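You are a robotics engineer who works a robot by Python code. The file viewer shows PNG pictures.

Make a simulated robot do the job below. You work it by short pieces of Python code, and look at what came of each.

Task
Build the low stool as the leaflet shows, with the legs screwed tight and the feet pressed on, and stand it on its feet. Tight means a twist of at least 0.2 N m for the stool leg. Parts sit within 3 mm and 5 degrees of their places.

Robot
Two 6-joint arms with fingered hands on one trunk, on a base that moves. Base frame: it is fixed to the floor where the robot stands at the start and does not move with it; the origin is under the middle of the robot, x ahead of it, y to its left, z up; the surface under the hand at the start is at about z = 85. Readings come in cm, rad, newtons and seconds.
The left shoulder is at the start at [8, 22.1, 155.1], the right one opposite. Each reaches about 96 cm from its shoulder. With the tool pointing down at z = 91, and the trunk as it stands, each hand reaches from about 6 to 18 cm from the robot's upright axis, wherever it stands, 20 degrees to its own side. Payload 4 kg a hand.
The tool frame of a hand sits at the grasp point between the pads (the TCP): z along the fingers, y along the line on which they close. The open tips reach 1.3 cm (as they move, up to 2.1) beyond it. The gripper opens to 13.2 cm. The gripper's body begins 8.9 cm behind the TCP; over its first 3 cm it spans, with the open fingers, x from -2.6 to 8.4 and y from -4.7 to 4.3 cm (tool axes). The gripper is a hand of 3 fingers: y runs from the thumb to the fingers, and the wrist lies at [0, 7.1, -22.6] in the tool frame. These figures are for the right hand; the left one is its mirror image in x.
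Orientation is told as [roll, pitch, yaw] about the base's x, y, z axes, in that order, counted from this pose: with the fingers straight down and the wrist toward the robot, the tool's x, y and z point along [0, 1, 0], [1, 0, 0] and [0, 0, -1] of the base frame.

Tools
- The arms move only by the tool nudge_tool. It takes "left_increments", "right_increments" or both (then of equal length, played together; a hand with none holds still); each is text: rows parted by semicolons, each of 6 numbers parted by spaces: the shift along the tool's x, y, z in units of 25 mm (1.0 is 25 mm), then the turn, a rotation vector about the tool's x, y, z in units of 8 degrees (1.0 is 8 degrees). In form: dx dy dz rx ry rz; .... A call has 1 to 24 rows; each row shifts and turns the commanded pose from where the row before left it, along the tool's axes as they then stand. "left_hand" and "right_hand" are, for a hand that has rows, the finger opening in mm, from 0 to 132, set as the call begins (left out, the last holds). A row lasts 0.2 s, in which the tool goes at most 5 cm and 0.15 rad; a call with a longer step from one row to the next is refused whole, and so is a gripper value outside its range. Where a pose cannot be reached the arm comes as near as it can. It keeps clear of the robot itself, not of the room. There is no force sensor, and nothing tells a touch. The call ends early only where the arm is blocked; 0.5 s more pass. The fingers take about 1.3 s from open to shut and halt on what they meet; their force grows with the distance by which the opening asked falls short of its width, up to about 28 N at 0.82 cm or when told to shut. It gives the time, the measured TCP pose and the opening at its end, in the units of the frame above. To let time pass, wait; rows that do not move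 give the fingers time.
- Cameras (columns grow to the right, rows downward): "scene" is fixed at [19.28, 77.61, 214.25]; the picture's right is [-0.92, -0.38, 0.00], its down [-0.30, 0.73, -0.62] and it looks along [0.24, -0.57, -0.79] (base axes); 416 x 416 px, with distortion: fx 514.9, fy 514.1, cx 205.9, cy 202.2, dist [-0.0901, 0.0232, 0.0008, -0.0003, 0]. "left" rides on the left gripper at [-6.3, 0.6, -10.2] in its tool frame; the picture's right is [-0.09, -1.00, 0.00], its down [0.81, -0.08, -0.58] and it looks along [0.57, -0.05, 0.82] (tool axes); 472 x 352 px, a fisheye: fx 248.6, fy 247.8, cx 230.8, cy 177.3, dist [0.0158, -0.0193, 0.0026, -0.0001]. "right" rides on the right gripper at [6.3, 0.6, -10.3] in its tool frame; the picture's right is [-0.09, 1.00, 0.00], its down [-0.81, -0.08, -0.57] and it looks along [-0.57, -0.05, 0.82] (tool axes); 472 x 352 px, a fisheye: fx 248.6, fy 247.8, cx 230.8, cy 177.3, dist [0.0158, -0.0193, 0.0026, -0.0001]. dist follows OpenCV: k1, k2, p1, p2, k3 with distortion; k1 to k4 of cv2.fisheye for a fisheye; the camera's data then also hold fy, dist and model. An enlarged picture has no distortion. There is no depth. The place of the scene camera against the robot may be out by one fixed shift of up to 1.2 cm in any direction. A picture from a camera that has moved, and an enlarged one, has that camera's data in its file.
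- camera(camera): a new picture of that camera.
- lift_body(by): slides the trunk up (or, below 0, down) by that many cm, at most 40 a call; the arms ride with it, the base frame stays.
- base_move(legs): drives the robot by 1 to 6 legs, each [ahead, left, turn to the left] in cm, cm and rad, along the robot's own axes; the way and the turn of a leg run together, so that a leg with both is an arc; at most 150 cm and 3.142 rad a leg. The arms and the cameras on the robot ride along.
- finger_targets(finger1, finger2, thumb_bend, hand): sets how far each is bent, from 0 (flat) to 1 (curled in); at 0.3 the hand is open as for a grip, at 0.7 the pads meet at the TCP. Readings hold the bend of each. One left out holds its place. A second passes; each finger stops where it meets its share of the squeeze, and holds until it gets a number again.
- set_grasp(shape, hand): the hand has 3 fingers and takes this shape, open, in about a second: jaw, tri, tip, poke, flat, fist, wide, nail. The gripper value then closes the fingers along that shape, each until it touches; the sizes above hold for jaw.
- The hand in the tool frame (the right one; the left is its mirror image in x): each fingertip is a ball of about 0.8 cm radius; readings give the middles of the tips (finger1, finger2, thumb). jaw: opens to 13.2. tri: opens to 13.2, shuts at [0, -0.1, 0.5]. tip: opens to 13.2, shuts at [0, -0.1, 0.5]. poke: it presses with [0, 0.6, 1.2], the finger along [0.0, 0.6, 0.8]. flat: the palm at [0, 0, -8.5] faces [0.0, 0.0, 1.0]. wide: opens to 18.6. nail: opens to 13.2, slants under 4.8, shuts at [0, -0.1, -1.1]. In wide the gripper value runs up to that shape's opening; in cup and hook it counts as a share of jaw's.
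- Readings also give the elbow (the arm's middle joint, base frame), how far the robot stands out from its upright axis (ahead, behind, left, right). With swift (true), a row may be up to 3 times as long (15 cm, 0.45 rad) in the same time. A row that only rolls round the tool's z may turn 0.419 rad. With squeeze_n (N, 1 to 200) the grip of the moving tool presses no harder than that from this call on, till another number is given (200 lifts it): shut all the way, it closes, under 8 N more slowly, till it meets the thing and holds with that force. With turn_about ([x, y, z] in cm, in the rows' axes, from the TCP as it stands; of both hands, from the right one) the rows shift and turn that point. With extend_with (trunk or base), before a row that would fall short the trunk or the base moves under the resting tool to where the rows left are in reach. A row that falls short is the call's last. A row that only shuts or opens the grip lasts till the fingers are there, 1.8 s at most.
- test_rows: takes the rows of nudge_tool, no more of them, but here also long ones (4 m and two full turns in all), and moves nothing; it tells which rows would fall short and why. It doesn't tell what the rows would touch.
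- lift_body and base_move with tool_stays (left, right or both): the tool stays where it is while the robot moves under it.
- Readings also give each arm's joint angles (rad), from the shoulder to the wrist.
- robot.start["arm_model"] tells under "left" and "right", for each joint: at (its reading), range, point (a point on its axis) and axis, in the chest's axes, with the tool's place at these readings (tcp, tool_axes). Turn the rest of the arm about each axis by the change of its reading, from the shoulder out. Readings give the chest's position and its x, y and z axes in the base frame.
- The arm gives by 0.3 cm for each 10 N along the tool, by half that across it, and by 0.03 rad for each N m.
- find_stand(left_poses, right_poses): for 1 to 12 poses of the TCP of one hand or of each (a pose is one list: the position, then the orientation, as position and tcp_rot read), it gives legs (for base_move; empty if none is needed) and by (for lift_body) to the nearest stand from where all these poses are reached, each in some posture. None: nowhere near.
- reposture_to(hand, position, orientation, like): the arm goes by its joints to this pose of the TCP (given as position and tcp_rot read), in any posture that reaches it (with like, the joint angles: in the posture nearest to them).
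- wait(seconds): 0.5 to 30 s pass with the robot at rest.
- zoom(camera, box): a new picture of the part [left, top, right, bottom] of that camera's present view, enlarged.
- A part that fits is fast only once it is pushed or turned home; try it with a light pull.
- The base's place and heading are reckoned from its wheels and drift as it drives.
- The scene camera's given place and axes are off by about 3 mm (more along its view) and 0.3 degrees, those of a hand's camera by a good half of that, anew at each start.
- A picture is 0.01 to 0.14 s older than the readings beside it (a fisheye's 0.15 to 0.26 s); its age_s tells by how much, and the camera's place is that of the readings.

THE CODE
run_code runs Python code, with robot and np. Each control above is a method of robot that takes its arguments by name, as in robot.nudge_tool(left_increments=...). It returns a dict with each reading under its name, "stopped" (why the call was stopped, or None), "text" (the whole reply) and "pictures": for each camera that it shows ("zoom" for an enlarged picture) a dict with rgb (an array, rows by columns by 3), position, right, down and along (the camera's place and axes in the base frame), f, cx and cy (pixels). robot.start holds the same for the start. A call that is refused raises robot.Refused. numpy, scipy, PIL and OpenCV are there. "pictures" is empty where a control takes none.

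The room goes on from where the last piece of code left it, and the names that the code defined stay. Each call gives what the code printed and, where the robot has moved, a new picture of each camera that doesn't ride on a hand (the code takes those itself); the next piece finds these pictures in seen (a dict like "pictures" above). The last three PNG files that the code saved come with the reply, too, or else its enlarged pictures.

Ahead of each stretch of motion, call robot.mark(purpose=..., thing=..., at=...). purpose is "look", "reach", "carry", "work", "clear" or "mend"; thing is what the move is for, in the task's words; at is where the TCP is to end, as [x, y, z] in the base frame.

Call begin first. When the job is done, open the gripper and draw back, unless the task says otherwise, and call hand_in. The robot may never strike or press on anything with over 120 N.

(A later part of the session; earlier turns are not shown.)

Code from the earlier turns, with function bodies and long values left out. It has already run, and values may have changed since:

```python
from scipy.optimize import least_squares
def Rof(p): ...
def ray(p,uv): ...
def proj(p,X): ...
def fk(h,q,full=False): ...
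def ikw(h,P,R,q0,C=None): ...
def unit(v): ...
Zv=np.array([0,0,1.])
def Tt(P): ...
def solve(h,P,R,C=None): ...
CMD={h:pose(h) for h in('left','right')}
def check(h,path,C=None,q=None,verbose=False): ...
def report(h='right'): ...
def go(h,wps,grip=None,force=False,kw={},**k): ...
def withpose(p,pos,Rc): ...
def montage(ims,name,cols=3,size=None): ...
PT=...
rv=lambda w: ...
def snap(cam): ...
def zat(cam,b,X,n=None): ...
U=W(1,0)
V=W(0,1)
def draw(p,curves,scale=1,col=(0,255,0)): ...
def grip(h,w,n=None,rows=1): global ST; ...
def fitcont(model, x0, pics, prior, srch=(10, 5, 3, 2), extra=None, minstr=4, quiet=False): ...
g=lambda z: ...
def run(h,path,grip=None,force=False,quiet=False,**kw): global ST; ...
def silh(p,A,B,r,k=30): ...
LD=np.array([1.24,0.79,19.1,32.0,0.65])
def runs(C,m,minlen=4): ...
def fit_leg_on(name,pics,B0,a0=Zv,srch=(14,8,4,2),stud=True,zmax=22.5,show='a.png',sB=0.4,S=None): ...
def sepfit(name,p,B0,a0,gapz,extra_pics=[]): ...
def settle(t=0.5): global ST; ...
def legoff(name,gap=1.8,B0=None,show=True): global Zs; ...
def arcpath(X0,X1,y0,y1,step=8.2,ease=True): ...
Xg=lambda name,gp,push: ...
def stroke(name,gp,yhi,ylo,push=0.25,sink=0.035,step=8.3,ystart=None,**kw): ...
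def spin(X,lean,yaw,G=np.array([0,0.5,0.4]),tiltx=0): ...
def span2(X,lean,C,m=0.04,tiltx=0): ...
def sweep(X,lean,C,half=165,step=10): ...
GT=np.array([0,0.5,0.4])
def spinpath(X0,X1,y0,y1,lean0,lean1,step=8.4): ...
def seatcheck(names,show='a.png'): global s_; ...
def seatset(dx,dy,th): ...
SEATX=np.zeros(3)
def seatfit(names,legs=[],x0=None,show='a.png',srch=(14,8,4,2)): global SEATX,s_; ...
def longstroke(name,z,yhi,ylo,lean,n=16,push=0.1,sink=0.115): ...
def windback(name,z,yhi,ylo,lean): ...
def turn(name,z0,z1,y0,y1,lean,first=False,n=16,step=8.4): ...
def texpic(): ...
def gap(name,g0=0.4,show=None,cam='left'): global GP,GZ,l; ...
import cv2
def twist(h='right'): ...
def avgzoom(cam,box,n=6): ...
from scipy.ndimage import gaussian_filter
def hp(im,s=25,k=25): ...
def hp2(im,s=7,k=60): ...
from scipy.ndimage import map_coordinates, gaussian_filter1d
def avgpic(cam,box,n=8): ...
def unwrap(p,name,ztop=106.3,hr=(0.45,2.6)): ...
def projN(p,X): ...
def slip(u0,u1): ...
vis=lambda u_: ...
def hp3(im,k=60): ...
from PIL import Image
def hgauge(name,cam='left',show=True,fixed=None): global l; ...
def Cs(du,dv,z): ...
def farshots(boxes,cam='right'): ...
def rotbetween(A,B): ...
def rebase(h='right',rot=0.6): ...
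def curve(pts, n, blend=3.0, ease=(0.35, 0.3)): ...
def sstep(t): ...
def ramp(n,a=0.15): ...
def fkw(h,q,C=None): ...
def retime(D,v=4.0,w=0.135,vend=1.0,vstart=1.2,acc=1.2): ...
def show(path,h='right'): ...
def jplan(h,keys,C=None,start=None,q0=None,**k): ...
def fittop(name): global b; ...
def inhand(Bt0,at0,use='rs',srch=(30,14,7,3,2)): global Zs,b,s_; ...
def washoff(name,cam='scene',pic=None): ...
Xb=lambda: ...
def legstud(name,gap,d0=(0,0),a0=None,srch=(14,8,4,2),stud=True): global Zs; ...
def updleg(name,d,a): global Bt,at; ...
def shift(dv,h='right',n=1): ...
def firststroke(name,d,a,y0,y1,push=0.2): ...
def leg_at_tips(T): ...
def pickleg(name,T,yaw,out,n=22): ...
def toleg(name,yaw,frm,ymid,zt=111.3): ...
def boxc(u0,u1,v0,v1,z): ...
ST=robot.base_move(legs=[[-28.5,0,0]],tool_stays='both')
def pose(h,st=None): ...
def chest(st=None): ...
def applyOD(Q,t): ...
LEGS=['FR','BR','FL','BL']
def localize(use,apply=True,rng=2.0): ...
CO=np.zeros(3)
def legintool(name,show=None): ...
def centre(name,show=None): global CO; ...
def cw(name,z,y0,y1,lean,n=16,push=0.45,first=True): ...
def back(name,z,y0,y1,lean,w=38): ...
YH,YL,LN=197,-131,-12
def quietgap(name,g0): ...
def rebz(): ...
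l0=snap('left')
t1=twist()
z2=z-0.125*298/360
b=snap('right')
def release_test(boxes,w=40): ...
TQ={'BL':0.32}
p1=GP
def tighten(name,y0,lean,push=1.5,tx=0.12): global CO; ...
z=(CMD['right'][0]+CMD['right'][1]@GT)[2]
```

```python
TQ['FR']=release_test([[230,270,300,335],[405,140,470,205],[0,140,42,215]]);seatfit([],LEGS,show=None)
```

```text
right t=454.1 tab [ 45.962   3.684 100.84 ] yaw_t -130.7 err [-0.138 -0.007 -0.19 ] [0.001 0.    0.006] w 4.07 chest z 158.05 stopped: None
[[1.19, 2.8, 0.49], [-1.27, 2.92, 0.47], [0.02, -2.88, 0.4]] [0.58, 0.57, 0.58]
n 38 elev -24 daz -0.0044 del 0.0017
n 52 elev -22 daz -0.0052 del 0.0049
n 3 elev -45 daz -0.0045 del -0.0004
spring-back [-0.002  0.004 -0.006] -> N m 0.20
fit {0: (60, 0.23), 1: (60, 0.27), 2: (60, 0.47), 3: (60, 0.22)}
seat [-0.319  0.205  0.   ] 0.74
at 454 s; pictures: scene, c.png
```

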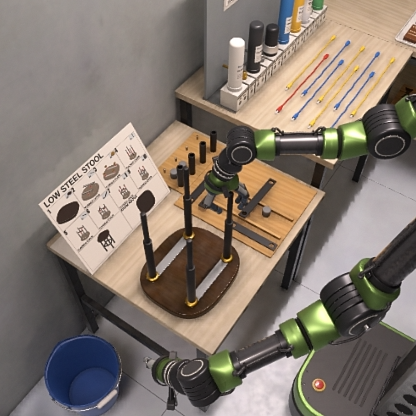

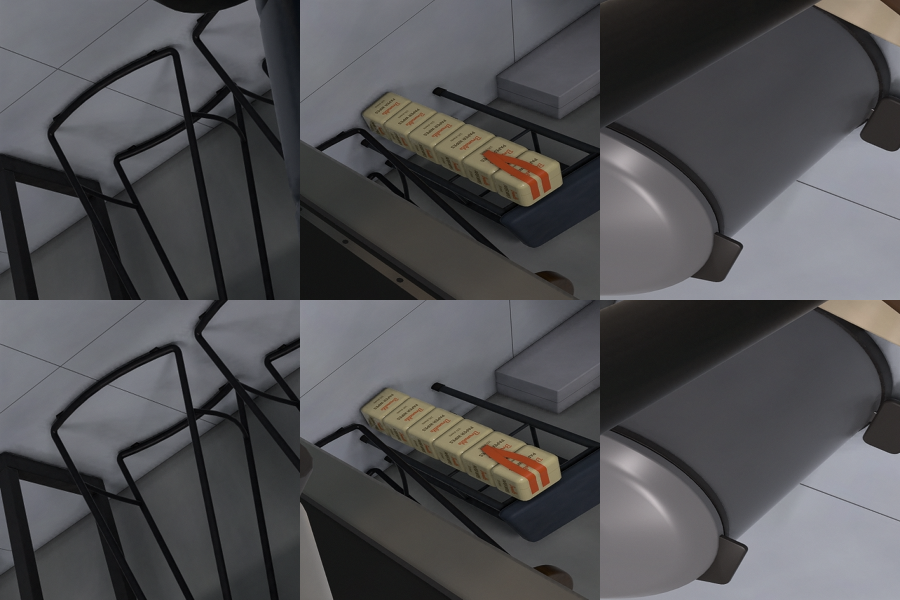

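```python
def handpts(w=4.5,left=False):
    h=w/2+0.8;pts=[]
    for x_ in(-1.2,1.2): pts+=[(x_,h,0.5,0.85),(x_,h+1.3,-1.5,1.0),(x_,h+1.7,-4,1.1),(x_,4,-6.5,1.1)]
    pts+=[(0,-h,0.4,0.85),(0,-h-1.3,-1.5,1.0),(0,-h-1.7,-4,1.1),(0,-4,-6.5,1.1)]
    for y_ in(-2,0,2):
        for z_ in(-11.3,-13.5): pts.append((0,y_,z_,2.8))
    pts+=[(4.5,0.6,-11,2.2),(6.3,0.6,-11.2,2.4),(0,0,-18,4.2),(0,2,-22.6,5),(0,7.1,-22.6,5)]
    pts=np.array(pts,float)
    if left: pts[:,0]*=-1
    return pts
def legclear(P,R,names,w=4.5,skip=0,left=False):
    hp_=handpts(w,left)[skip:];Xw=P+hp_[:,:3]@R.T;out={}
    for n in names:
        S=PT[n];dz=np.maximum(0,Xw[:,2]-106.5);dh=np.linalg.norm(Xw[:,:2]-S[:2],axis=1);r=np.where(Xw[:,2]<94.5,1.24,0.79)
        out[n]=round(float((np.hypot(np.maximum(dh-r,0),dz)-hp_[:,3]).min()),1)
    return out
GK=np.array([0,0.25,0.4])
def thick(name,yaw,z=91.6,lean=0,tilt=-28,off=np.zeros(3),G=None): return spin(np.r_[PT[name][:2],z]+off,lean,yaw,GK if G is None else G,tilt)
for lean in(0,-8):
  for yw in range(120,216,15):
    P,R=thick('FR',yw,lean=lean);q,m=solve('right',P,R);print(lean,yw,round(m,2),q,legclear(P,R,['BR','FL']),legclear(P,R,['FR'],skip=12))
```

```text
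0 120 0.78 [-0.741  0.447  0.     0.815 -0.881 -1.142 -0.844] {'BR': 11.5, 'FL': 13.2} {'FR': 1.9}
0 135 0.9 [-0.686  0.371  0.     0.935 -0.835 -0.939 -1.111] {'BR': 10.6, 'FL': 14.0} {'FR': 1.9}
0 150 0.95 [-0.621  0.336  0.     0.988 -0.7   -0.729 -1.434] {'BR': 9.6, 'FL': 14.6} {'FR': 1.9}
0 165 0.95 [-0.552  0.341  0.     0.981 -0.415 -0.553 -1.888] {'BR': 8.7, 'FL': 15.3} {'FR': 1.9}
0 180 0.48 [-0.488  0.385  0.     0.913  0.055 -0.47  -2.519] {'BR': 8.2, 'FL': 16.0} {'FR': 1.9}
0 195 -0.18 [-0.436  0.474  0.     0.772  0.541 -0.51  -3.002] {'BR': 7.8, 'FL': 16.2} {'FR': 1.9}
0 210 0.43 [-0.402  0.63   0.     0.496  0.895 -0.603  2.569] {'BR': 7.1, 'FL': 15.4} {'FR': 1.9}
-8 120 0.86 [-0.685  0.413  0.     0.893 -0.727 -1.088 -0.931] {'BR': 11.5, 'FL': 13.5} {'FR': 1.9}
-8 135 0.92 [-0.628  0.375  0.     0.952 -0.644 -0.907 -1.229] {'BR': 10.6, 'FL': 14.2} {'FR': 1.9}
-8 150 0.92 [-0.568  0.373  0.     0.955 -0.475 -0.74  -1.591] {'BR': 9.4, 'FL': 14.7} {'FR': 1.9}
-8 165 0.87 [-0.51   0.406  0.     0.903 -0.196 -0.617 -2.049] {'BR': 8.5, 'FL': 15.3} {'FR': 1.9}
-8 180 0.42 [-0.463  0.477  0.     0.788  0.165 -0.567 -2.584] {'BR': 7.8, 'FL': 16.0} {'FR': 1.9}
-8 195 -0.14 [-0.428  0.605  0.     0.567  0.527 -0.574 -3.002] {'BR': 7.1, 'FL': 16.2} {'FR': 1.9}
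-8 210 -0.07 [-0.409  0.958  0.     0.035  0.968 -0.465  2.454] {'BR': 5.4, 'FL': 15.4} {'FR': 1.9}
at 454 s; pictures: none, as the robot has not moved
```

```python
def down_to_thick(name,y0,y1,lean):
    P0,R0_=CMD['right'];X0=P0+R0_@GT;Xs=np.r_[PT[name][:2],101.0]+CO;n=int(np.ceil((y1-y0)/14.5));f=ramp(n,0.08);path=[]
    for t in f:
        y_=y0+(y1-y0)*t;s=sstep((y_-(y1-75))/75)
        path.append(spin(X0+(Xs-X0)*min(1,t*5)-Zv*1.2*s,lean*(1-s),y_,GT+(GK-GT)*s,-28*s))
    for z_ in(98,95.3,93,91.9,91.6): path.append(thick(name,y1,z_,off=CO))
    return path
rebase(rot=0);path=down_to_thick('FR',YL,165,LN);print(len(path),check('right',path))
print([legclear(P,R,['FR'],skip=12)['FR'] for P,R in path[-12:]],[min(legclear(P,R,['BR','FL']).values()) for P,R in path])
def thickintool(name,show='b.png'):
    P,R=pose('right');b=snap('right');S=PT[name];zg=(P+R@GK)[2]
    pics=[zat('right',b,np.r_[S[:2],zg+0.5]),zat('right',b,np.r_[S[:2],zg-8]),zat('right',b,np.r_[S[:2],zg+6])]
    def model(x,k):
        c=np.r_[S[:2],0]+x[0]*U+x[1]*V;a=unit(Zv+x[2]*U+x[3]*V);at_=lambda z_:c+Zv*zg+a*(z_-zg);p=pics[k]
        return silh(p,at_(77),at_(92.8),LD[0],90)+silh(p,at_(95),at_(104),LD[1],40)
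    x=fitcont(model,[0,0,0,0],pics,np.array([.3,.3,.003,.003]),srch=(24,12,6,3),minstr=3,quiet=True)
    G=np.r_[S[:2],zg]+x[0]*U+x[1]*V
    if show:montage([draw(dict(p,rgb=g(p)),model(x,k)) for k,p in enumerate(pics)]+[b['rgb']],show,size=400,cols=4)
    print('thick part in tool',R.T@(G-P),x);return G-(P+R@GK),x
```

```text
26 (0.113, 0.27, array([-0.552,  0.331,  0.   ,  0.995, -0.411, -0.558, -1.892]))
[3.5, 3.4, 3.2, 3.0, 3.1, 3.3, 3.3, 2.4, 2.1, 2.1, 2.1, 2.1] [7.3, 7.2, 7.7, 8.6, 10.0, 10.4, 10.0, 9.9, 10.0, 9.9, 9.9, 10.1, 10.6, 11.3, 12.2, 12.8, 12.4, 11.4, 10.6, 9.8, 9.4, 9.4, 9.4, 9.4, 8.9, 8.9]
at 454 s; pictures: none, as the robot has not moved
```

```python
robot.mark(purpose='work',thing='stool leg 4',at=list(path[-1][0]))
run('right',path[:21],grip=48,swift=True);run('right',path[21:]);settle();report()
dc,x=thickintool('FR')
```

```text
right t=458.9 tab [ 45.881   2.961 100.36 ] yaw_t 165.2 err [ 0.015 -0.008  0.207] [ 0.002 -0.005  0.004] w 4.78 chest z 158.05 stopped: None
right t=460.3 tab [45.799  2.77  92.03 ] yaw_t 165.3 err [-0.067 -0.199  0.077] [0.001 0.001 0.005] w 4.78 chest z 158.05 stopped: None
right t=460.8 tab [45.791  2.758 92.03 ] yaw_t 165.3 err [-0.075 -0.211  0.077] [0.001 0.001 0.005] w 4.78 chest z 158.05 stopped: None
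thick part in tool [-0.296  0.254  0.558] [-0.228 -0.025 -0.    -0.002]
at 461 s; pictures: scene, b.png
```

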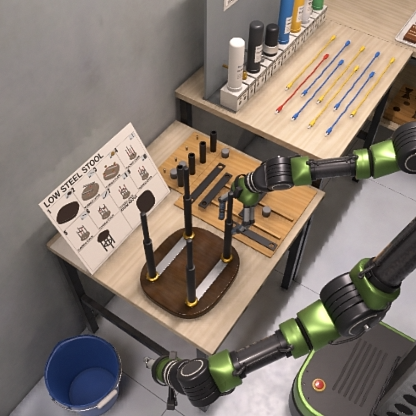

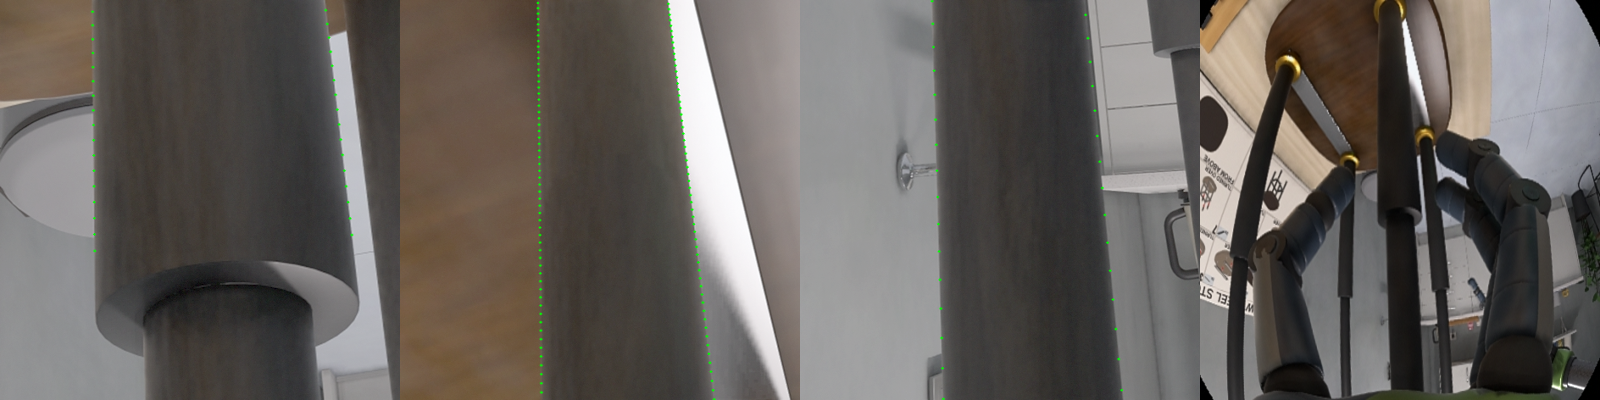

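```python
def thicktwist(name,y0,dc,dy=24):
    P,R=CMD['right'];X=P+R@GK+dc*[1,1,0];sp=lambda dz,y_:spin(X-Zv*dz,0,y_,GK,-28)
    run('right',[sp(0,y0)]*4+[sp(0.2,y0),sp(0.35,y0-2)]+[sp(0.35,y0-2-(dy-2)*k/5) for k in range(1,6)],grip=0,squeeze_n=200)
    settle();report();print(ST['right_fingertips'])
thicktwist('FR',165,dc);seatfit([],['FL','BL','BR'],show=None)
b=snap('right');Image.fromarray(cv2.resize(b['rgb'],None,fx=2,fy=2)).save('b.png')
```

```text
right t=463.4 tab [45.998  3.273 91.59 ] yaw_t 141.7 err [ 0.167  0.036 -0.013] [-0.001  0.002  0.012] w 1.75 chest z 157.95 stopped: None
right t=463.9 tab [45.996  3.283 91.59 ] yaw_t 141.7 err [ 0.165  0.045 -0.013] [-0.002  0.003  0.012] w 1.75 chest z 157.95 stopped: None
[[1.12, 1.62, 0.4], [-1.24, 1.39, 0.38], [0.03, -1.58, 0.43]]
fit {0: (60, 0.28), 1: (60, 0.25), 2: (60, 0.2)}
seat [-0.296  0.172  0.   ] 0.77
at 464 s; pictures: scene, b.png
```

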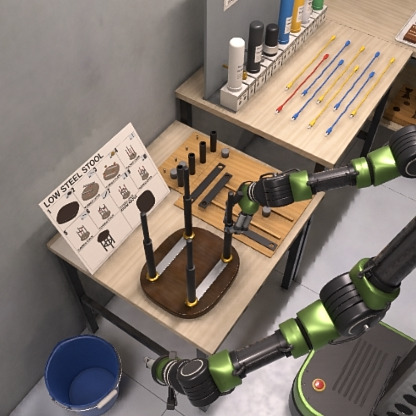

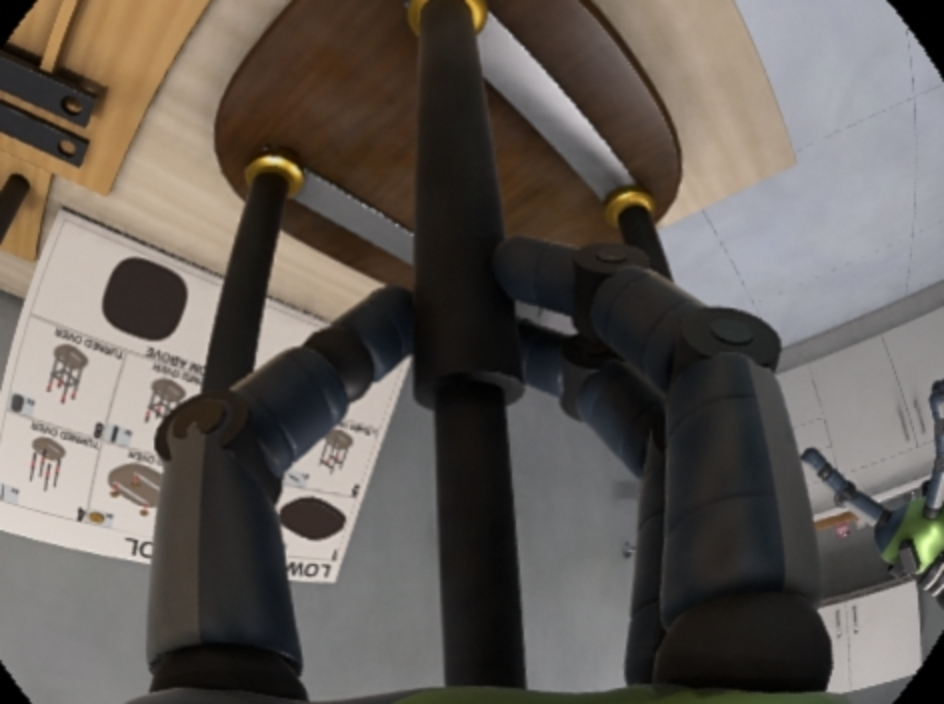

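```python
def texwrap(name,z0,z1,r,box=None):
    P,R=pose('right');b_=snap('right');S=PT[name];zc=(z0+z1)/2
    p=zat('right',b_,np.r_[S[:2],zc]);p['avg']=np.mean([zat('right',b_,np.r_[S[:2],zc])['rgb'].astype(float) for i in range(6)],0)
    dv=unit((p['position']-S)*[1,1,0]);lat=np.cross(Zv,dv)
    def model(x,k):
        c=np.r_[S[:2],zc]+dv*x[0]+lat*x[1];a=unit(Zv+lat*x[2]);return silh(p,c+a*(z0-zc),c+a*(z1-zc),r,60)
    x=fitcont(model,[0,0,0],[dict(p,rgb=g(p))],np.array([.3,.3,.01]),srch=(30,14,6,3),minstr=2,quiet=True)
    c=np.r_[S[:2],zc]+dv*x[0]+lat*x[1];a=unit(Zv+lat*x[2]);dv=unit((p['position']-c)*[1,1,0]);lat=np.cross(Zv,dv)
    ang=np.radians(np.arange(-65,65.1,0.5));hs=np.arange(z0,z1,0.02)-zc
    X=c[None,None]+a*hs[:,None,None]+r*(np.cos(ang)[None,:,None]*dv+np.sin(ang)[None,:,None]*lat)
    q=projN(p,X.reshape(-1,3));u_=map_coordinates(p['avg'].mean(2),[q[:,1],q[:,0]],order=1,mode='nearest').reshape(len(hs),len(ang))
    u_=np.log(u_+1);return gaussian_filter(u_,(3,1.5))-gaussian_filter(u_,(12,10)),np.degrees(np.arctan2(dv[1],dv[0])),p
UA=texwrap('FR',87.5,91.5,LD[0]);yk=141
P,R=CMD['right'];XK=P+R@GK
run('right',[spin(XK,0,yk-25*k/5,GK,-28) for k in range(1,6)],squeeze_n=200);yk-=25;settle();report();print(ST['right_fingertips'])
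UB=texwrap('FR',87.5,91.5,LD[0]);print(UB[1]-UA[1],slip(UA[0],UB[0]));seatfit([],['FL','BL','BR'],show=None)
montage([np.clip(UA[2]['avg']*3,0,255).astype(np.uint8),np.clip(UB[2]['avg']*3,0,255).astype(np.uint8),vis(UA[0]),vis(UB[0])],'a.png',size=600,cols=2)
```

```text
right t=465.5 tab [45.887  3.218 91.67 ] yaw_t 116.8 err [ 0.191 -0.015  0.067] [-0.006 -0.001  0.014] w 1.77 chest z 157.95 stopped: None
right t=466.0 tab [45.887  3.218 91.67 ] yaw_t 116.8 err [ 0.191 -0.015  0.067] [-0.006 -0.001  0.014] w 1.77 chest z 157.95 stopped: None
[[1.12, 1.62, 0.4], [-1.24, 1.39, 0.38], [0.03, -1.58, 0.43]]
-25.290747434096744 (np.float64(3.0), np.float64(0.17), np.float64(0.15))
fit {0: (59, 0.48), 1: (60, 0.25), 2: (60, 0.23)}
seat [-0.295  0.169  0.   ] 0.77
at 466 s; pictures: scene, a.png
```

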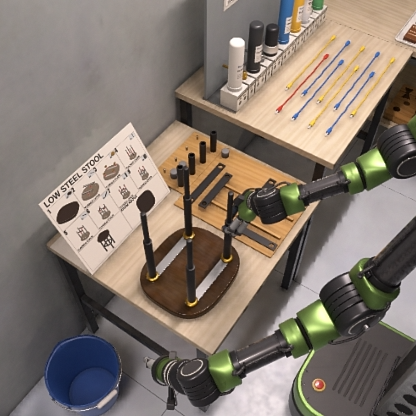

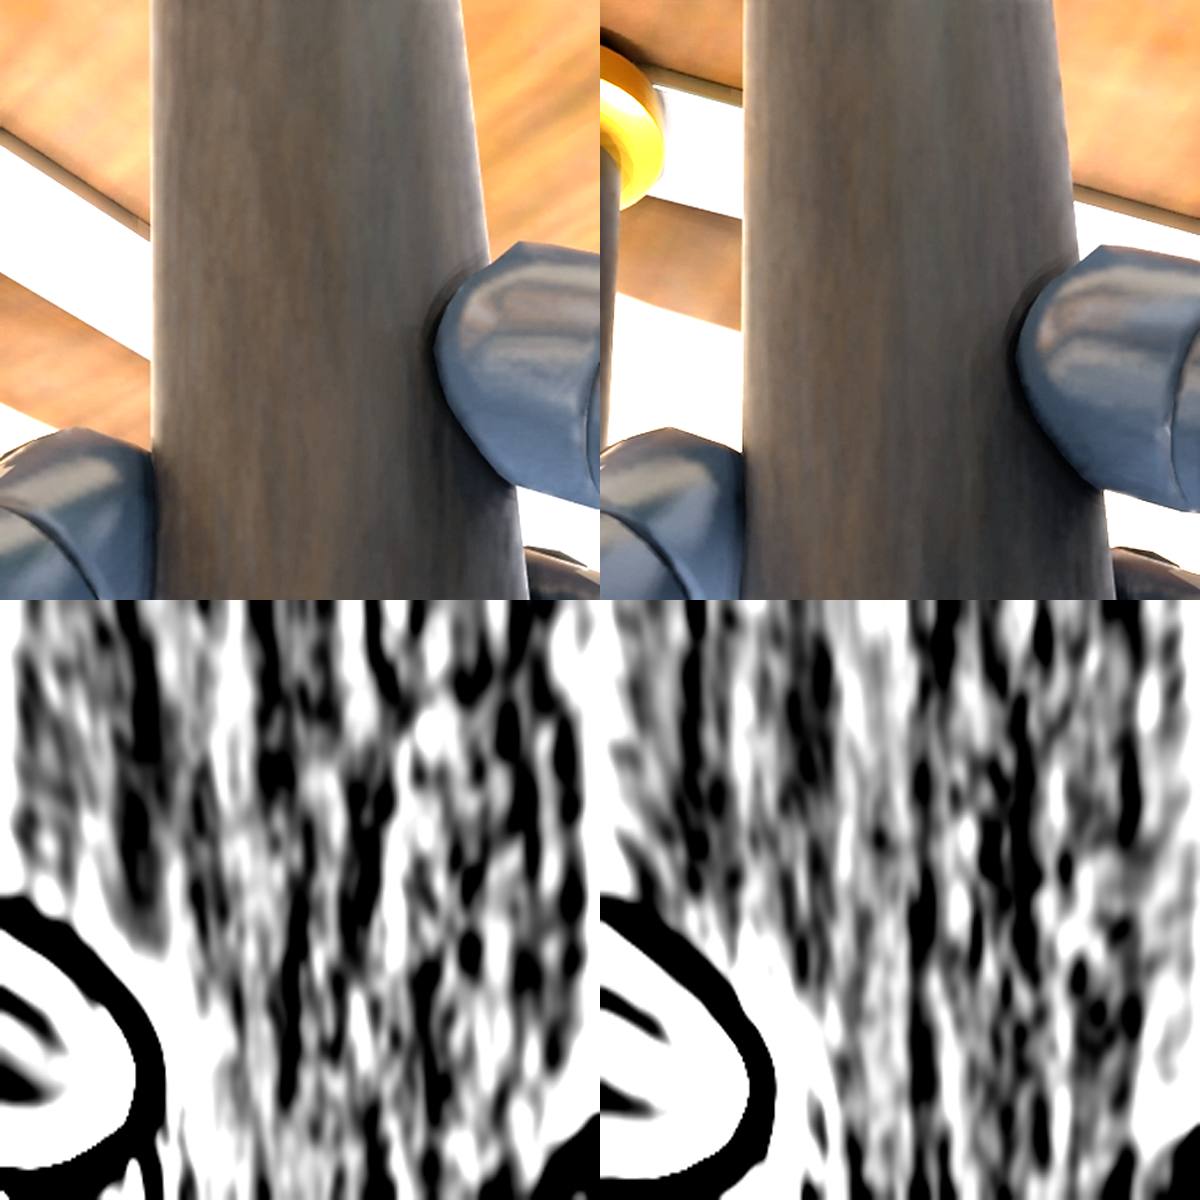

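```python
b=snap('right');Image.fromarray(cv2.resize(g(b),None,fx=2,fy=2)).save('b.png')
```

```text
at 466 s; pictures: b.png
```

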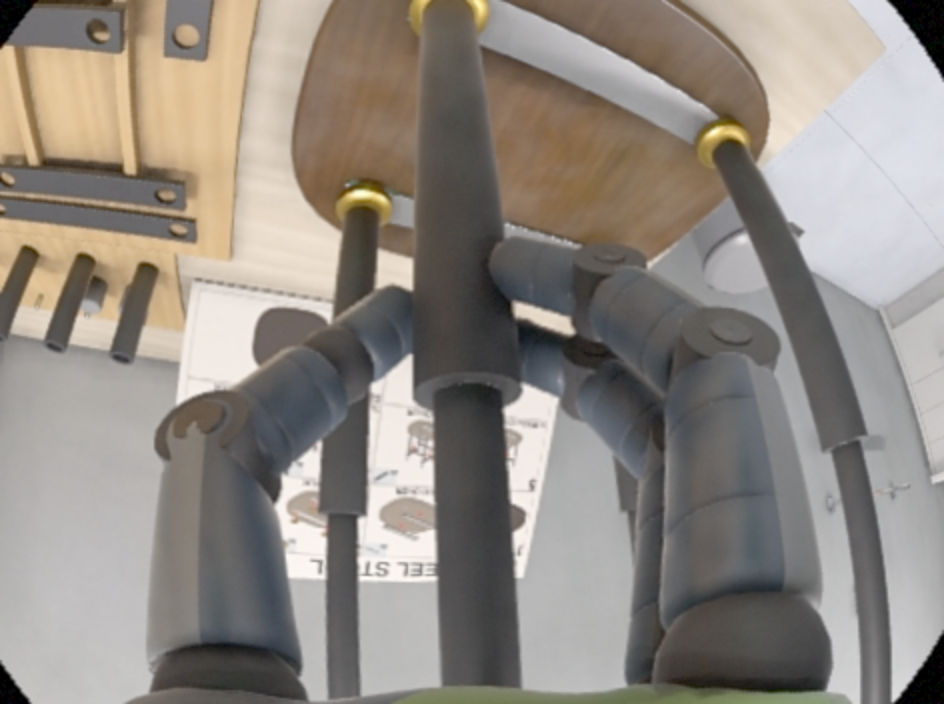

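```python
def motion6(A,B,depths):
    obs=[]
    for pa,pb,dp in zip(A,B,depths):
        ga=cv2.cvtColor(pa['rgb'],cv2.COLOR_RGB2GRAY);gb=cv2.cvtColor(pb['rgb'],cv2.COLOR_RGB2GRAY)
        gb=np.clip(gb*(ga.mean()/gb.mean()),0,255).astype(np.uint8);f=cv2.goodFeaturesToTrack(ga,40,0.08,12)
        if f is None: continue
        f2,st,er=cv2.calcOpticalFlowPyrLK(ga,gb,f,None,winSize=(31,31),maxLevel=3)
        f=f[st[:,0]==1,0];f2=f2[st[:,0]==1,0];d=f2-f;ok=np.linalg.norm(d-np.median(d,0),axis=1)<2.5
        r=np.atleast_2d(ray(pa,f[ok]));t=np.full(len(r),dp) if dp>0 else (-dp-pa['position'][2])/r[:,2]
        obs.append((pa,pa['position']+r*t[:,None],f2[ok]))
    def res(x): return np.concatenate([(projN(withpose(p,p['position']+x[3:],rv(x[:3])@Rof(p)),X)-q).ravel() for p,X,q in obs]+[x[3:]/0.5])
    s=least_squares(res,np.zeros(6),loss='cauchy',f_scale=0.5,x_scale=[.01]*3+[.2]*3);print([len(o[1]) for o in obs],'rms %.2f'%np.median(np.abs(s.fun)),'rot',s.x[:3].round(4),'shift',s.x[3:]);return s.x
def release6(boxes,depths,w=48):
    FA,bA=farshots(boxes);grip('right',w,200);FBk,bB=farshots(boxes)
    x=motion6(FA,FBk,depths);print('N m %.2f'%(-x[2]/0.03));montage([p['rgb'] for p in FA+FBk],'c.png',size=260,cols=len(boxes));return -x[2]/0.03
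robot.mark(purpose='clear',thing='stool leg 4',at=list(CMD['right'][0]))
TQ['FR']=release6([[10,2,105,45],[0,75,100,125],[182,235,218,292],[438,140,470,260],[352,112,380,148]],[-71.5,-71.5,50,200,130])
```

```text
right t=467.4 tab [45.696  3.3   91.55 ] yaw_t 116.3 err [ 0.     0.067 -0.053] [-0.006 -0.002  0.006] w 4.88 chest z 158.05 stopped: None
[[1.14, 3.07, 0.46], [-1.14, 3.19, 0.56], [0.0, -3.4, 0.35]] [0.56, 0.56, 0.55]
Traceback (most recent call last):
  File "code171", line 17, in <module>
    TQ['FR']=release6([[10,2,105,45],[0,75,100,125],[182,235,218,292],[438,140,470,260],[352,112,380,148]],[-71.5,-71.5,50,200,130])
             ~~~~~~~~^^^^^^^^^^^^^^^^^^^^^^^^^^^^^^^^^^^^^^^^^^^^^^^^^^^^^^^^^^^^^^^^^^^^^^^^^^^^^^^^^^^^^^^^^^^^^^^^^^^^^^^^^^^^^^^
  File "code171", line 15, in release6
    x=motion6(FA,FBk,depths);print('N m %.2f'%(-x[2]/0.03));montage([p['rgb'] for p in FA+FBk],'c.png',size=260,cols=len(boxes));return -x[2]/0.03
  File "code171", line 9, in motion6
    r=np.atleast_2d(ray(pa,f[ok]));t=np.full(len(r),dp) if dp>0 else (-dp-pa['position'][2])/r[:,2]
                    ~~~^^^^^^^^^^
  File "code4", line 20, in ray
    else: n=cv2.undistortPoints(uv,K,None)
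            ~~~~~~~~~~~~~~~~~~~^^^^^^^^^^^
cv2.error: OpenCV(4.12.0) /io/opencv/modules/calib3d/src/undistort.dispatch.cpp:347: error: (-215:Assertion failed) CV_IS_MAT(_src) && CV_IS_MAT(_dst) && (_src->rows == 1 || _src->cols == 1) && (_dst->rows == 1 || _dst->cols == 1) && _src->cols + _src->rows - 1 == _dst->rows + _dst->cols - 1 && (CV_MAT_TYPE(_src->type) == CV_32FC2 || CV_MAT_TYPE(_src->type) == CV_64FC2) && (CV_MAT_TYPE(_dst->type) == CV_32FC2 || CV_MAT_TYPE(_dst->type) == CV_64FC2) in function 'cvUndistortPointsInternal'
at 467 s; pictures: scene, 1491_zoom.png, 1492_zoom.png, 1493_zoom.png
```

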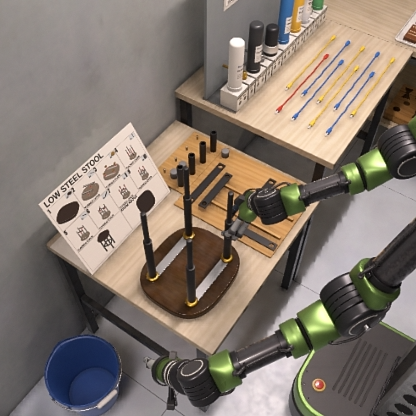

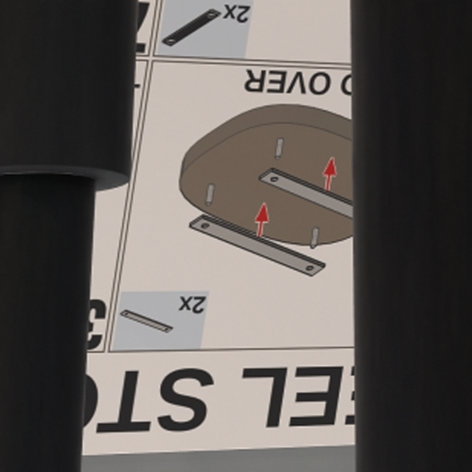

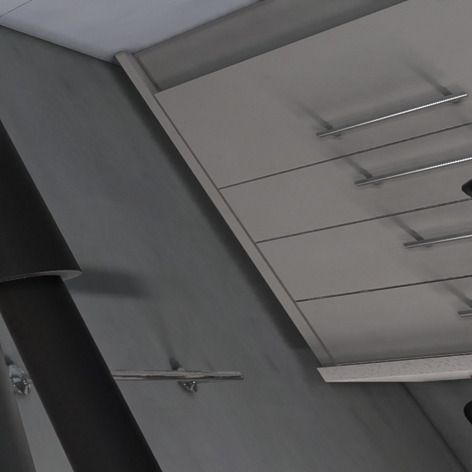

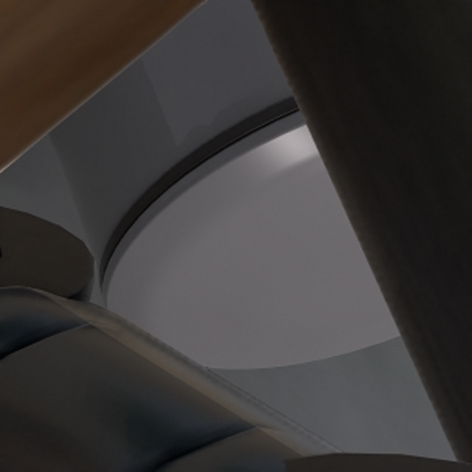

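```python
def motionfull(pa,pb,regions,show='c.png'):
    ga=cv2.cvtColor(g(pa),cv2.COLOR_RGB2GRAY);gb=cv2.cvtColor(g(pb),cv2.COLOR_RGB2GRAY);gb=np.clip(gb*(ga.mean()/gb.mean()),0,255).astype(np.uint8)
    Xs=[];qs=[];im=g(pa).copy()
    for bx,dp in regions:
        m=np.zeros_like(ga);m[bx[1]:bx[3],bx[0]:bx[2]]=1;f=cv2.goodFeaturesToTrack(ga,30,0.05,4,mask=m)
        if f is None: continue
        f2,st,er=cv2.calcOpticalFlowPyrLK(ga,gb,f,None,winSize=(11,11),maxLevel=1);f=f[st[:,0]==1,0];f2=f2[st[:,0]==1,0]
        if len(f)==0: continue
        r=np.atleast_2d(ray(pa,f));t=np.full(len(r),dp) if dp>0 else (-dp-pa['position'][2])/r[:,2];Xs+=list(pa['position']+r*t[:,None]);qs+=list(f2)
        for q in f: cv2.circle(im,(int(q[0]),int(q[1])),1,(0,255,0),-1)
    Xs=np.array(Xs);qs=np.array(qs)
    res=lambda x:np.r_[(proj(withpose(pa,pa['position']+x[3:],rv(x[:3])@Rof(pa)),Xs)-qs).ravel(),x[3:]/2]
    s=least_squares(res,np.zeros(6),loss='cauchy',f_scale=0.15,x_scale=[.01]*3+[.2]*3);r=res(s.x)[:-3]
    cov=np.linalg.inv(s.jac.T@s.jac)*(1.5*np.median(np.abs(r)))**2
    print(len(Xs),'med %.2f'%np.median(np.abs(r)),'rot',s.x[:3].round(4),'+-%.4f'%np.sqrt(cov[2,2]),'shift',s.x[3:],'-> N m %.2f'%(-s.x[2]/0.03))
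    if show:Image.fromarray(cv2.resize(im,None,fx=2,fy=2)).save(show)
    return -s.x[2]/0.03
b2=snap('right')
TQ['FR']=motionfull(b,b2,[([15,4,110,125],-71.5),([180,205,203,290],50),([145,250,160,290],50),([250,225,275,290],50),([440,140,468,260],200),([405,20,450,110],-0.01),([345,55,378,85],-74)])
```

```text
106 med 0.14 rot [ 0.002  0.001 -0.011] +-0.0003 shift [-0.218  0.22   0.091] -> N m 0.38
at 467 s; pictures: c.png
```

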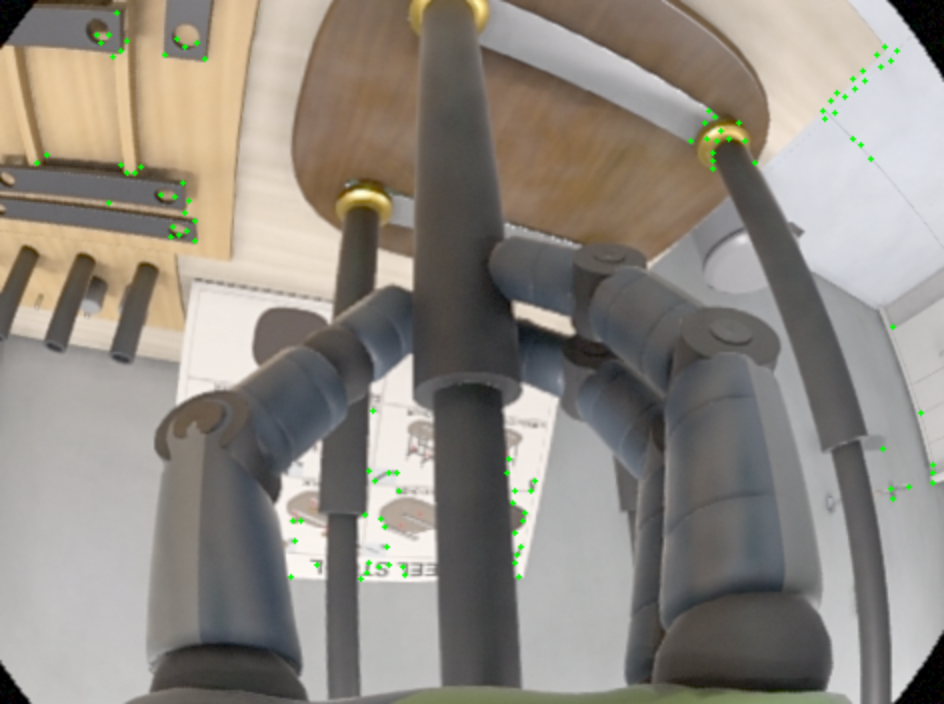

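```python
def armpts(h,q,C):
    P,R,pts,ax=fk(h,q,True);K=[pts[1],pts[3],pts[4],pts[5],pts[6],P+R@[0,0,-20],P+R@[0,0,-9],P]
    K=np.array([C[0]+C[1]@k for k in K]);return np.concatenate([np.linspace(K[i],K[i+1],8) for i in range(len(K)-1)])
def armgap(qr,ql,C):
    a=armpts('right',qr,C);b_=armpts('left',ql,C);return np.linalg.norm(a[:,None]-b_[None],axis=2).min()
for du in(14,15,16,17,18):
    C=Cs(du,0,158);ql,e=ikw('left',*pose('left'),np.array(ST['left_joint angles']),C)
    for nm in('BR','FL'):
        X=np.r_[PT[nm][:2],101.2];r=[(lean,sweep(X,lean,C,step=15)) for lean in(-12,-15)]
        hd=r[0][1][3];gp=min(armgap(solve('right',*spin(X,-14,hd+y_),C)[0],ql,C) for y_ in range(-160,161,40))
        print(du,nm,r,'arm gap %.1f'%gp,'left elbow',Tt(C[0]+C[1]@fk('left',ql,True)[2][3]).round(0))
```

```text
14 BR [(-12, (0.171, 0.49, 0.3, 32.7)), (-15, (0.141, 0.66, 0.29, 32.7))] arm gap 38.9 left elbow [ 12.  21. 121.]
14 FL [(-12, (-2.929, 0.03, 4.24, 54.7)), (-15, (-0.376, 0.03, 0.56, 54.7))] arm gap 25.5 left elbow [ 12.  21. 121.]
15 BR [(-12, (0.113, 0.61, 0.3, 33.2)), (-15, (0.103, 0.75, 0.29, 33.2))] arm gap 38.9 left elbow [ 13.  21. 121.]
15 FL [(-12, (-0.25, 0.03, 0.31, 55.4)), (-15, (-0.003, 0.16, 0.31, 55.4))] arm gap 25.5 left elbow [ 13.  21. 121.]
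16 BR [(-12, (0.071, 0.71, 0.29, 33.7)), (-15, (0.071, 0.82, 0.29, 33.7))] arm gap 38.9 left elbow [ 14.  20. 121.]
16 FL [(-12, (-2.375, 0.03, 4.1, 56.1)), (-15, (0.176, 0.43, 0.3, 56.1))] arm gap 25.1 left elbow [ 14.  20. 121.]
17 BR [(-12, (0.036, 0.78, 0.29, 34.3)), (-15, (0.043, 0.88, 0.28, 34.3))] arm gap 38.9 left elbow [ 14.  20. 121.]
17 FL [(-12, (-0.013, 0.09, 0.31, 56.9)), (-15, (0.171, 0.53, 0.3, 56.9))] arm gap 24.7 left elbow [ 14.  20. 121.]
18 BR [(-12, (0.006, 0.85, 0.29, 34.8)), (-15, (0.018, 0.94, 0.28, 34.8))] arm gap 38.7 left elbow [ 15.  20. 121.]
18 FL [(-12, (0.175, 0.38, 0.3, 57.7)), (-15, (0.166, 0.61, 0.3, 57.7))] arm gap 24.2 left elbow [ 15.  20. 121.]
at 467 s; pictures: none, as the robot has not moved
```

```python
def up_from_thick(name,y0,y1,lean,Xend):
    P,R=CMD['right'];X0=P+R@GK;path=[]
    zs=[93,95.3,98.2,101,103.6,106,108.2,109.6,110.3,110.5];n=len(zs)
    for k,z_ in enumerate(zs):
        s=sstep((z_-99)/11.5);t=(k+1)/n;X=np.r_[X0[:2]+(Xend-X0)[:2]*sstep((z_-107.5)/3),z_]
        path.append(spin(X,lean*s,y0+(y1-y0)*t,GK+(GT-GK)*s,-28*(1-s)))
    return path
rebase(rot=0.5);YH,YL,LN=198,-130,-15
Xe=PT['BR']-U*16.3;path=up_from_thick('FR',116,YH,LN,Xe)
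print(check('right',path),[legclear(P,R,['FR'],skip=12)['FR'] for P,R in path],[min(legclear(P,R,['BR','FL']).values()) for P,R in path])
if check('right',path)[0]>0.03:
    robot.mark(purpose='reach',thing='stool leg 2',at=list(spin(np.r_[PT['BR'][:2],101.4],LN,YH)[0]))
    run('right',path,grip=44,swift=True)
    ST=robot.base_move(legs=[[16.3,0,0]],tool_stays='left');print(ST['stopped']);settle();rebase('right',1);rebase('left',1);report();report('left')
    x=localize([('right','FR'),('right','BR'),('right','FL'),('left','FR'),('left','FL'),('left','BL')],apply=False)
```

```text
(0.138, 0.3, array([-0.604,  0.631,  0.   ,  1.176, -0.117, -1.387, -2.864])) [1.9, 1.8, 2.2, 3.7, 5.8, 8.2, 10.3, 11.4, 12.0, 12.2] [11.4, 11.4, 10.8, 10.1, 9.2, 8.4, 8.7, 9.8, 10.3, 10.6]
right t=469.9 tab [ 45.259   3.094 110.91 ] yaw_t -161.8 err [ 0.062 -0.103  0.153] [-0.002  0.001  0.004] w 4.24 chest z 158.08 stopped: None
None
right t=474.2 tab [ 61.542   2.842 110.93 ] yaw_t -161.9 err [0. 0. 0.] [ 0. -0. -0.] w 4.24 chest z 158.05 stopped: None
left t=474.2 tab [34.433 45.181 90.39 ] yaw_t -152.5 err [0. 0. 0.] [ 0. -0. -0.] w 13.17 chest z 158.05 stopped: None
fit {0: (132, 0.25), 1: (124, 0.3), 2: (39, 0.99), 3: (78, 1.04), 4: (64, 0.65), 5: (41, 1.84)}
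coarse (np.float64(78.70934414354583), [np.float64(-0.20000000000000107), np.float64(-0.050000000000001155), 0]) fit [-0.072 -0.262 -0.008  0.078] [-0.016 -0.271  0.   ]
at 474 s; pictures: scene, a.png
```

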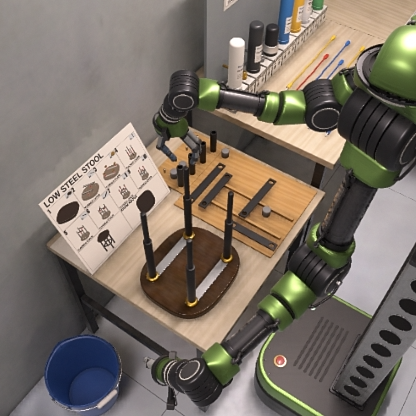

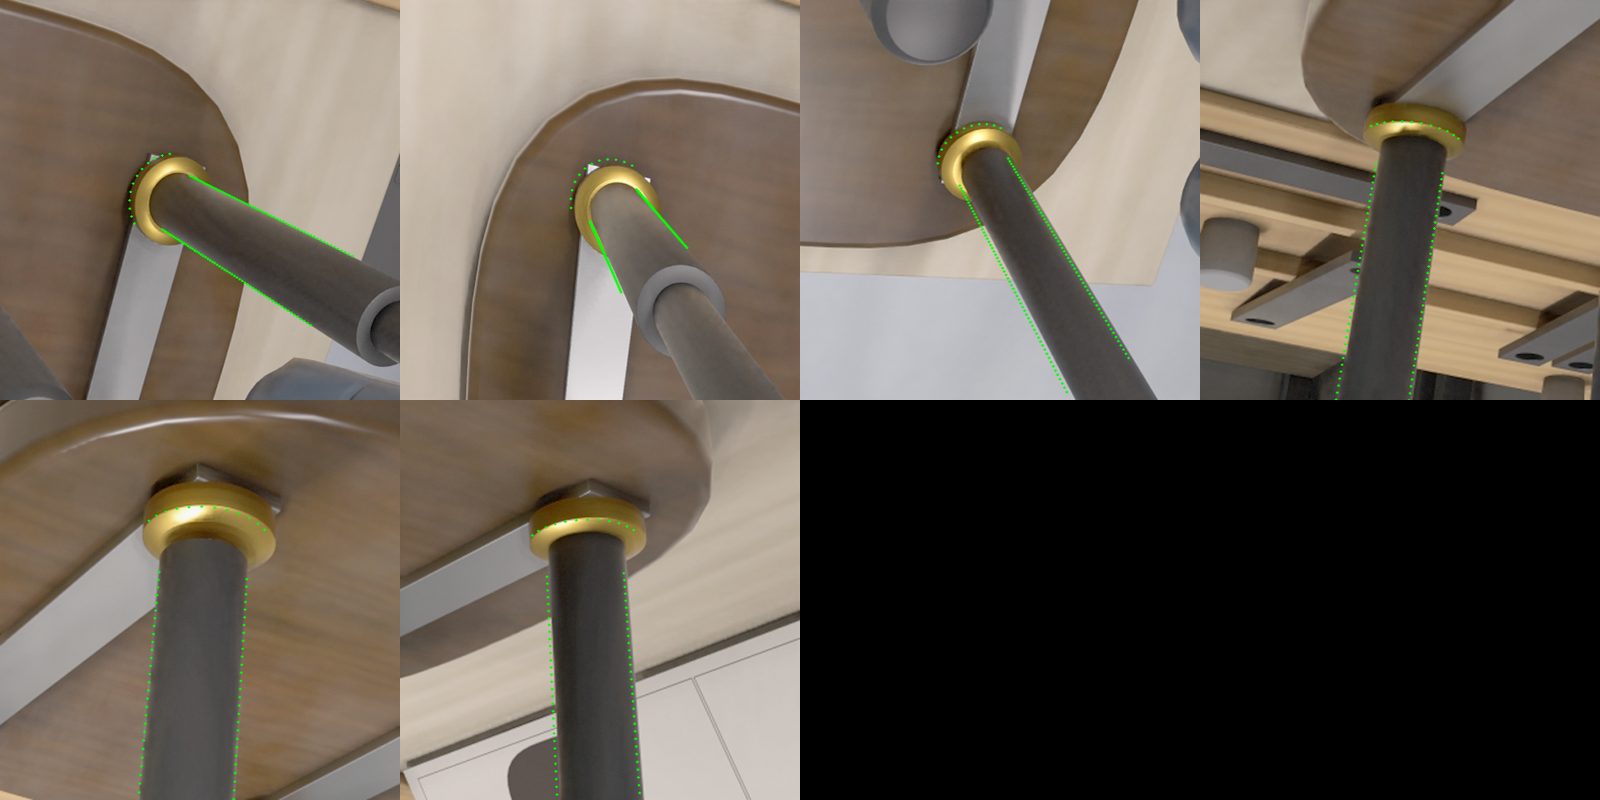

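```python
CO=np.zeros(3);z=101.4;X=np.r_[PT['BR'][:2],z]
print(sweep(X,LN,chest(),step=8))
go('right',[spin(X+[0,0,7],LN,YH),spin(X,LN,YH)],v=3,vend=0.6,blend=1,grip=38);settle()
centre('BR','b.png');g0=quietgap('BR',0.5)
robot.mark(purpose='work',thing='stool leg 2',at=list(spin(X,LN,YL)[0]))
cw('BR',z,YH,YL,LN);g1=quietgap('BR',g0-0.1);x0=SEATX.copy();seatfit([],LEGS,show=None);montage([GZ],'a.png',size=600,cols=1)
```

```text
(0.059, 0.84, 0.15, 34.0)
right t=475.7 tab [ 61.586   3.496 101.74 ] yaw_t -161.9 err [0.089 0.298 0.083] [-0.001  0.003  0.001] w 3.84 chest z 158.05 stopped: None
leg in tool [0.205 0.87  0.4  ] off (u,v) [-0.17   0.005] [0.002 0.   ]
BR gap 0.541
right t=485.9 tab [ 61.098   3.146 101.11 ] yaw_t -130.0 err [ 0.059 -0.014  0.017] [ 0.006 -0.    -0.001] w 0.63 chest z 158.05 stopped: None
[[1.15, 0.69, 0.37], [-1.19, 1.13, 0.46], [0.01, -1.06, 0.36]]
BR gap 0.425
fit {0: (60, 0.24), 1: (60, 0.25), 2: (60, 0.45), 3: (60, 0.25)}
seat [-0.336  0.196  0.   ] 0.68
at 486 s; pictures: scene, b.png, a.png
```

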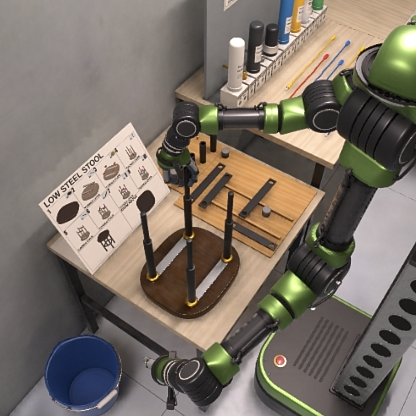

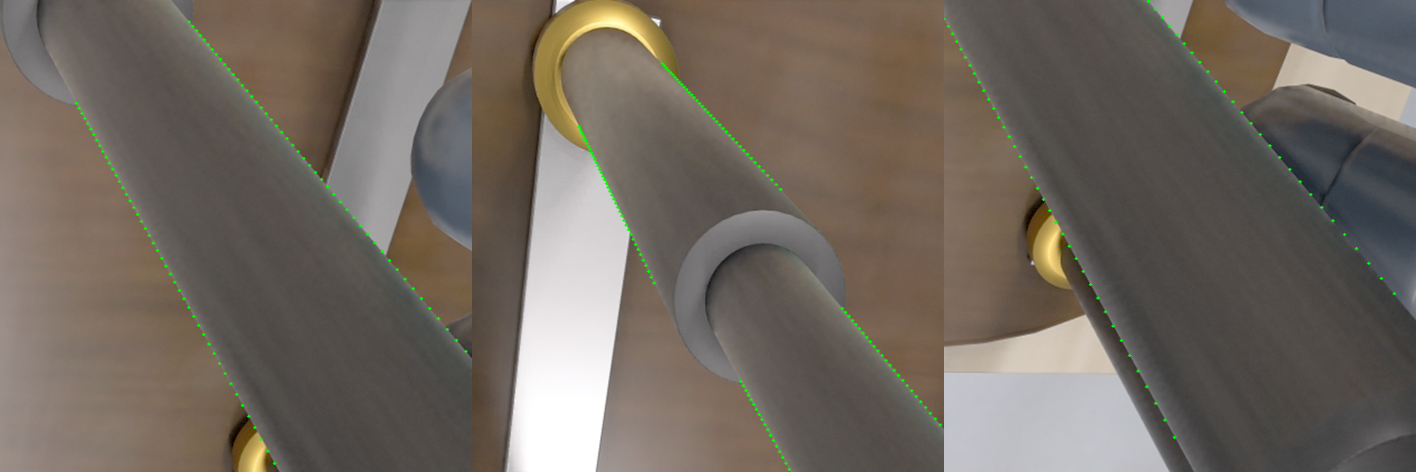

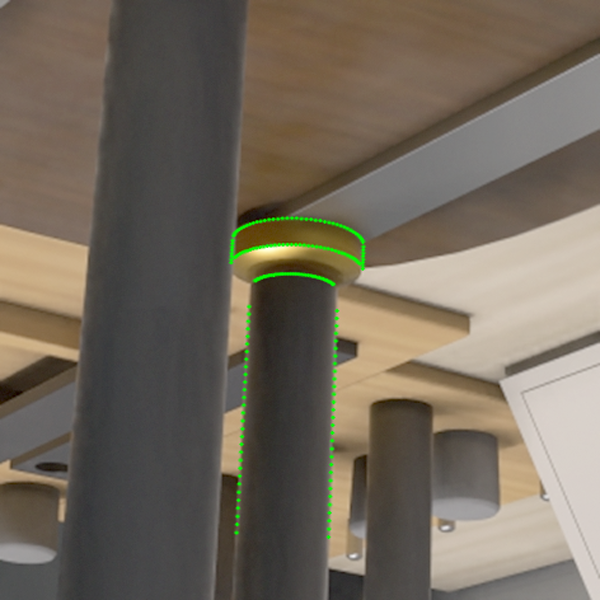

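```python
def cycle(name,z,yfrom,y1,thing,gexp,n=16):
    robot.mark(purpose='work',thing=thing,at=list(spin(np.r_[PT[name][:2],z],LN,y1)[0]))
    rebz();back(name,z,yfrom,YH,LN);settle();rebz();centre(name);zz=(CMD['right'][0]+CMD['right'][1]@GT)[2]
    cw(name,zz,YH,y1,LN,n=n);x0=SEATX.copy();g_=quietgap(name,gexp);seatfit([],[n_ for n_ in LEGS],show=None)
    return g_,np.abs(SEATX-x0).max()
for i in range(3):
    z-=0.114;g1,mv=cycle('BR',z,YL,YL,'stool leg 2',0.425-0.114*(i+1))
    if mv>0.2: break
montage([GZ],'a.png',size=600,cols=1)
```

```text
right t=492.1 tab [ 61.169   3.008 101.55 ] yaw_t -162.2 err [0.003 0.1   0.007] [ 0.    -0.004 -0.004] w 3.81 chest z 157.96 stopped: None
leg in tool [0.016 0.382 0.4  ] off (u,v) [-0.174 -0.165] [ 0.001 -0.001]
right t=502.8 tab [ 61.147   3.494 101.07 ] yaw_t -130.4 err [0.049 0.298 0.114] [ 0.005 -0.    -0.007] w 0.7 chest z 157.9 stopped: None
[[1.26, 1.4, 0.5], [-1.25, 0.93, 0.4], [-0.08, -0.94, 0.34]]
BR gap 0.333
fit {0: (60, 0.26), 1: (60, 0.25), 2: (59, 0.46), 3: (60, 0.25)}
seat [-0.337  0.198  0.   ] 0.68
right t=509.0 tab [ 61.304   3.139 101.37 ] yaw_t -162.2 err [ 0.028  0.209 -0.059] [-0.001 -0.002 -0.003] w 3.81 chest z 158.05 stopped: None
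leg in tool [0.101 0.587 0.4  ] off (u,v) [-0.175 -0.203] [ 0.002 -0.001]
right t=519.3 tab [ 61.119   3.192 101.03 ] yaw_t -130.1 err [0.072 0.116 0.224] [ 0.005  0.005 -0.004] w 0.68 chest z 157.94 stopped: None
[[1.16, 0.94, 0.5], [-1.27, 1.24, 0.41], [-0.01, -1.0, 0.35]]
BR gap 0.210
fit {0: (60, 0.24), 1: (60, 0.24), 2: (60, 0.45), 3: (60, 0.47)}
seat [-0.345  0.191  0.   ] 0.64
right t=525.5 tab [ 61.142   3.084 101.48 ] yaw_t -162.1 err [-0.07   0.288  0.165] [ 0.002 -0.006 -0.001] w 3.96 chest z 158.0 stopped: None
leg in tool [0.053 0.443 0.4  ] off (u,v) [-0.202 -0.158] [ 0.001 -0.001]
right t=537.7 tab [ 61.259   3.354 101.15 ] yaw_t -130.5 err [0.158 0.324 0.224] [ 0.004  0.    -0.01 ] w 0.63 chest z 157.94 stopped: None
[[1.13, 0.86, 0.46], [-1.21, 1.27, 0.45], [0.02, -0.95, 0.27]]
BR gap -0.038
fit {0: (60, 0.2), 1: (60, 0.2), 2: (59, 0.44), 3: (60, 0.46)}
seat [-0.349  0.196  0.   ] 0.64
at 538 s; pictures: scene, a.png
```

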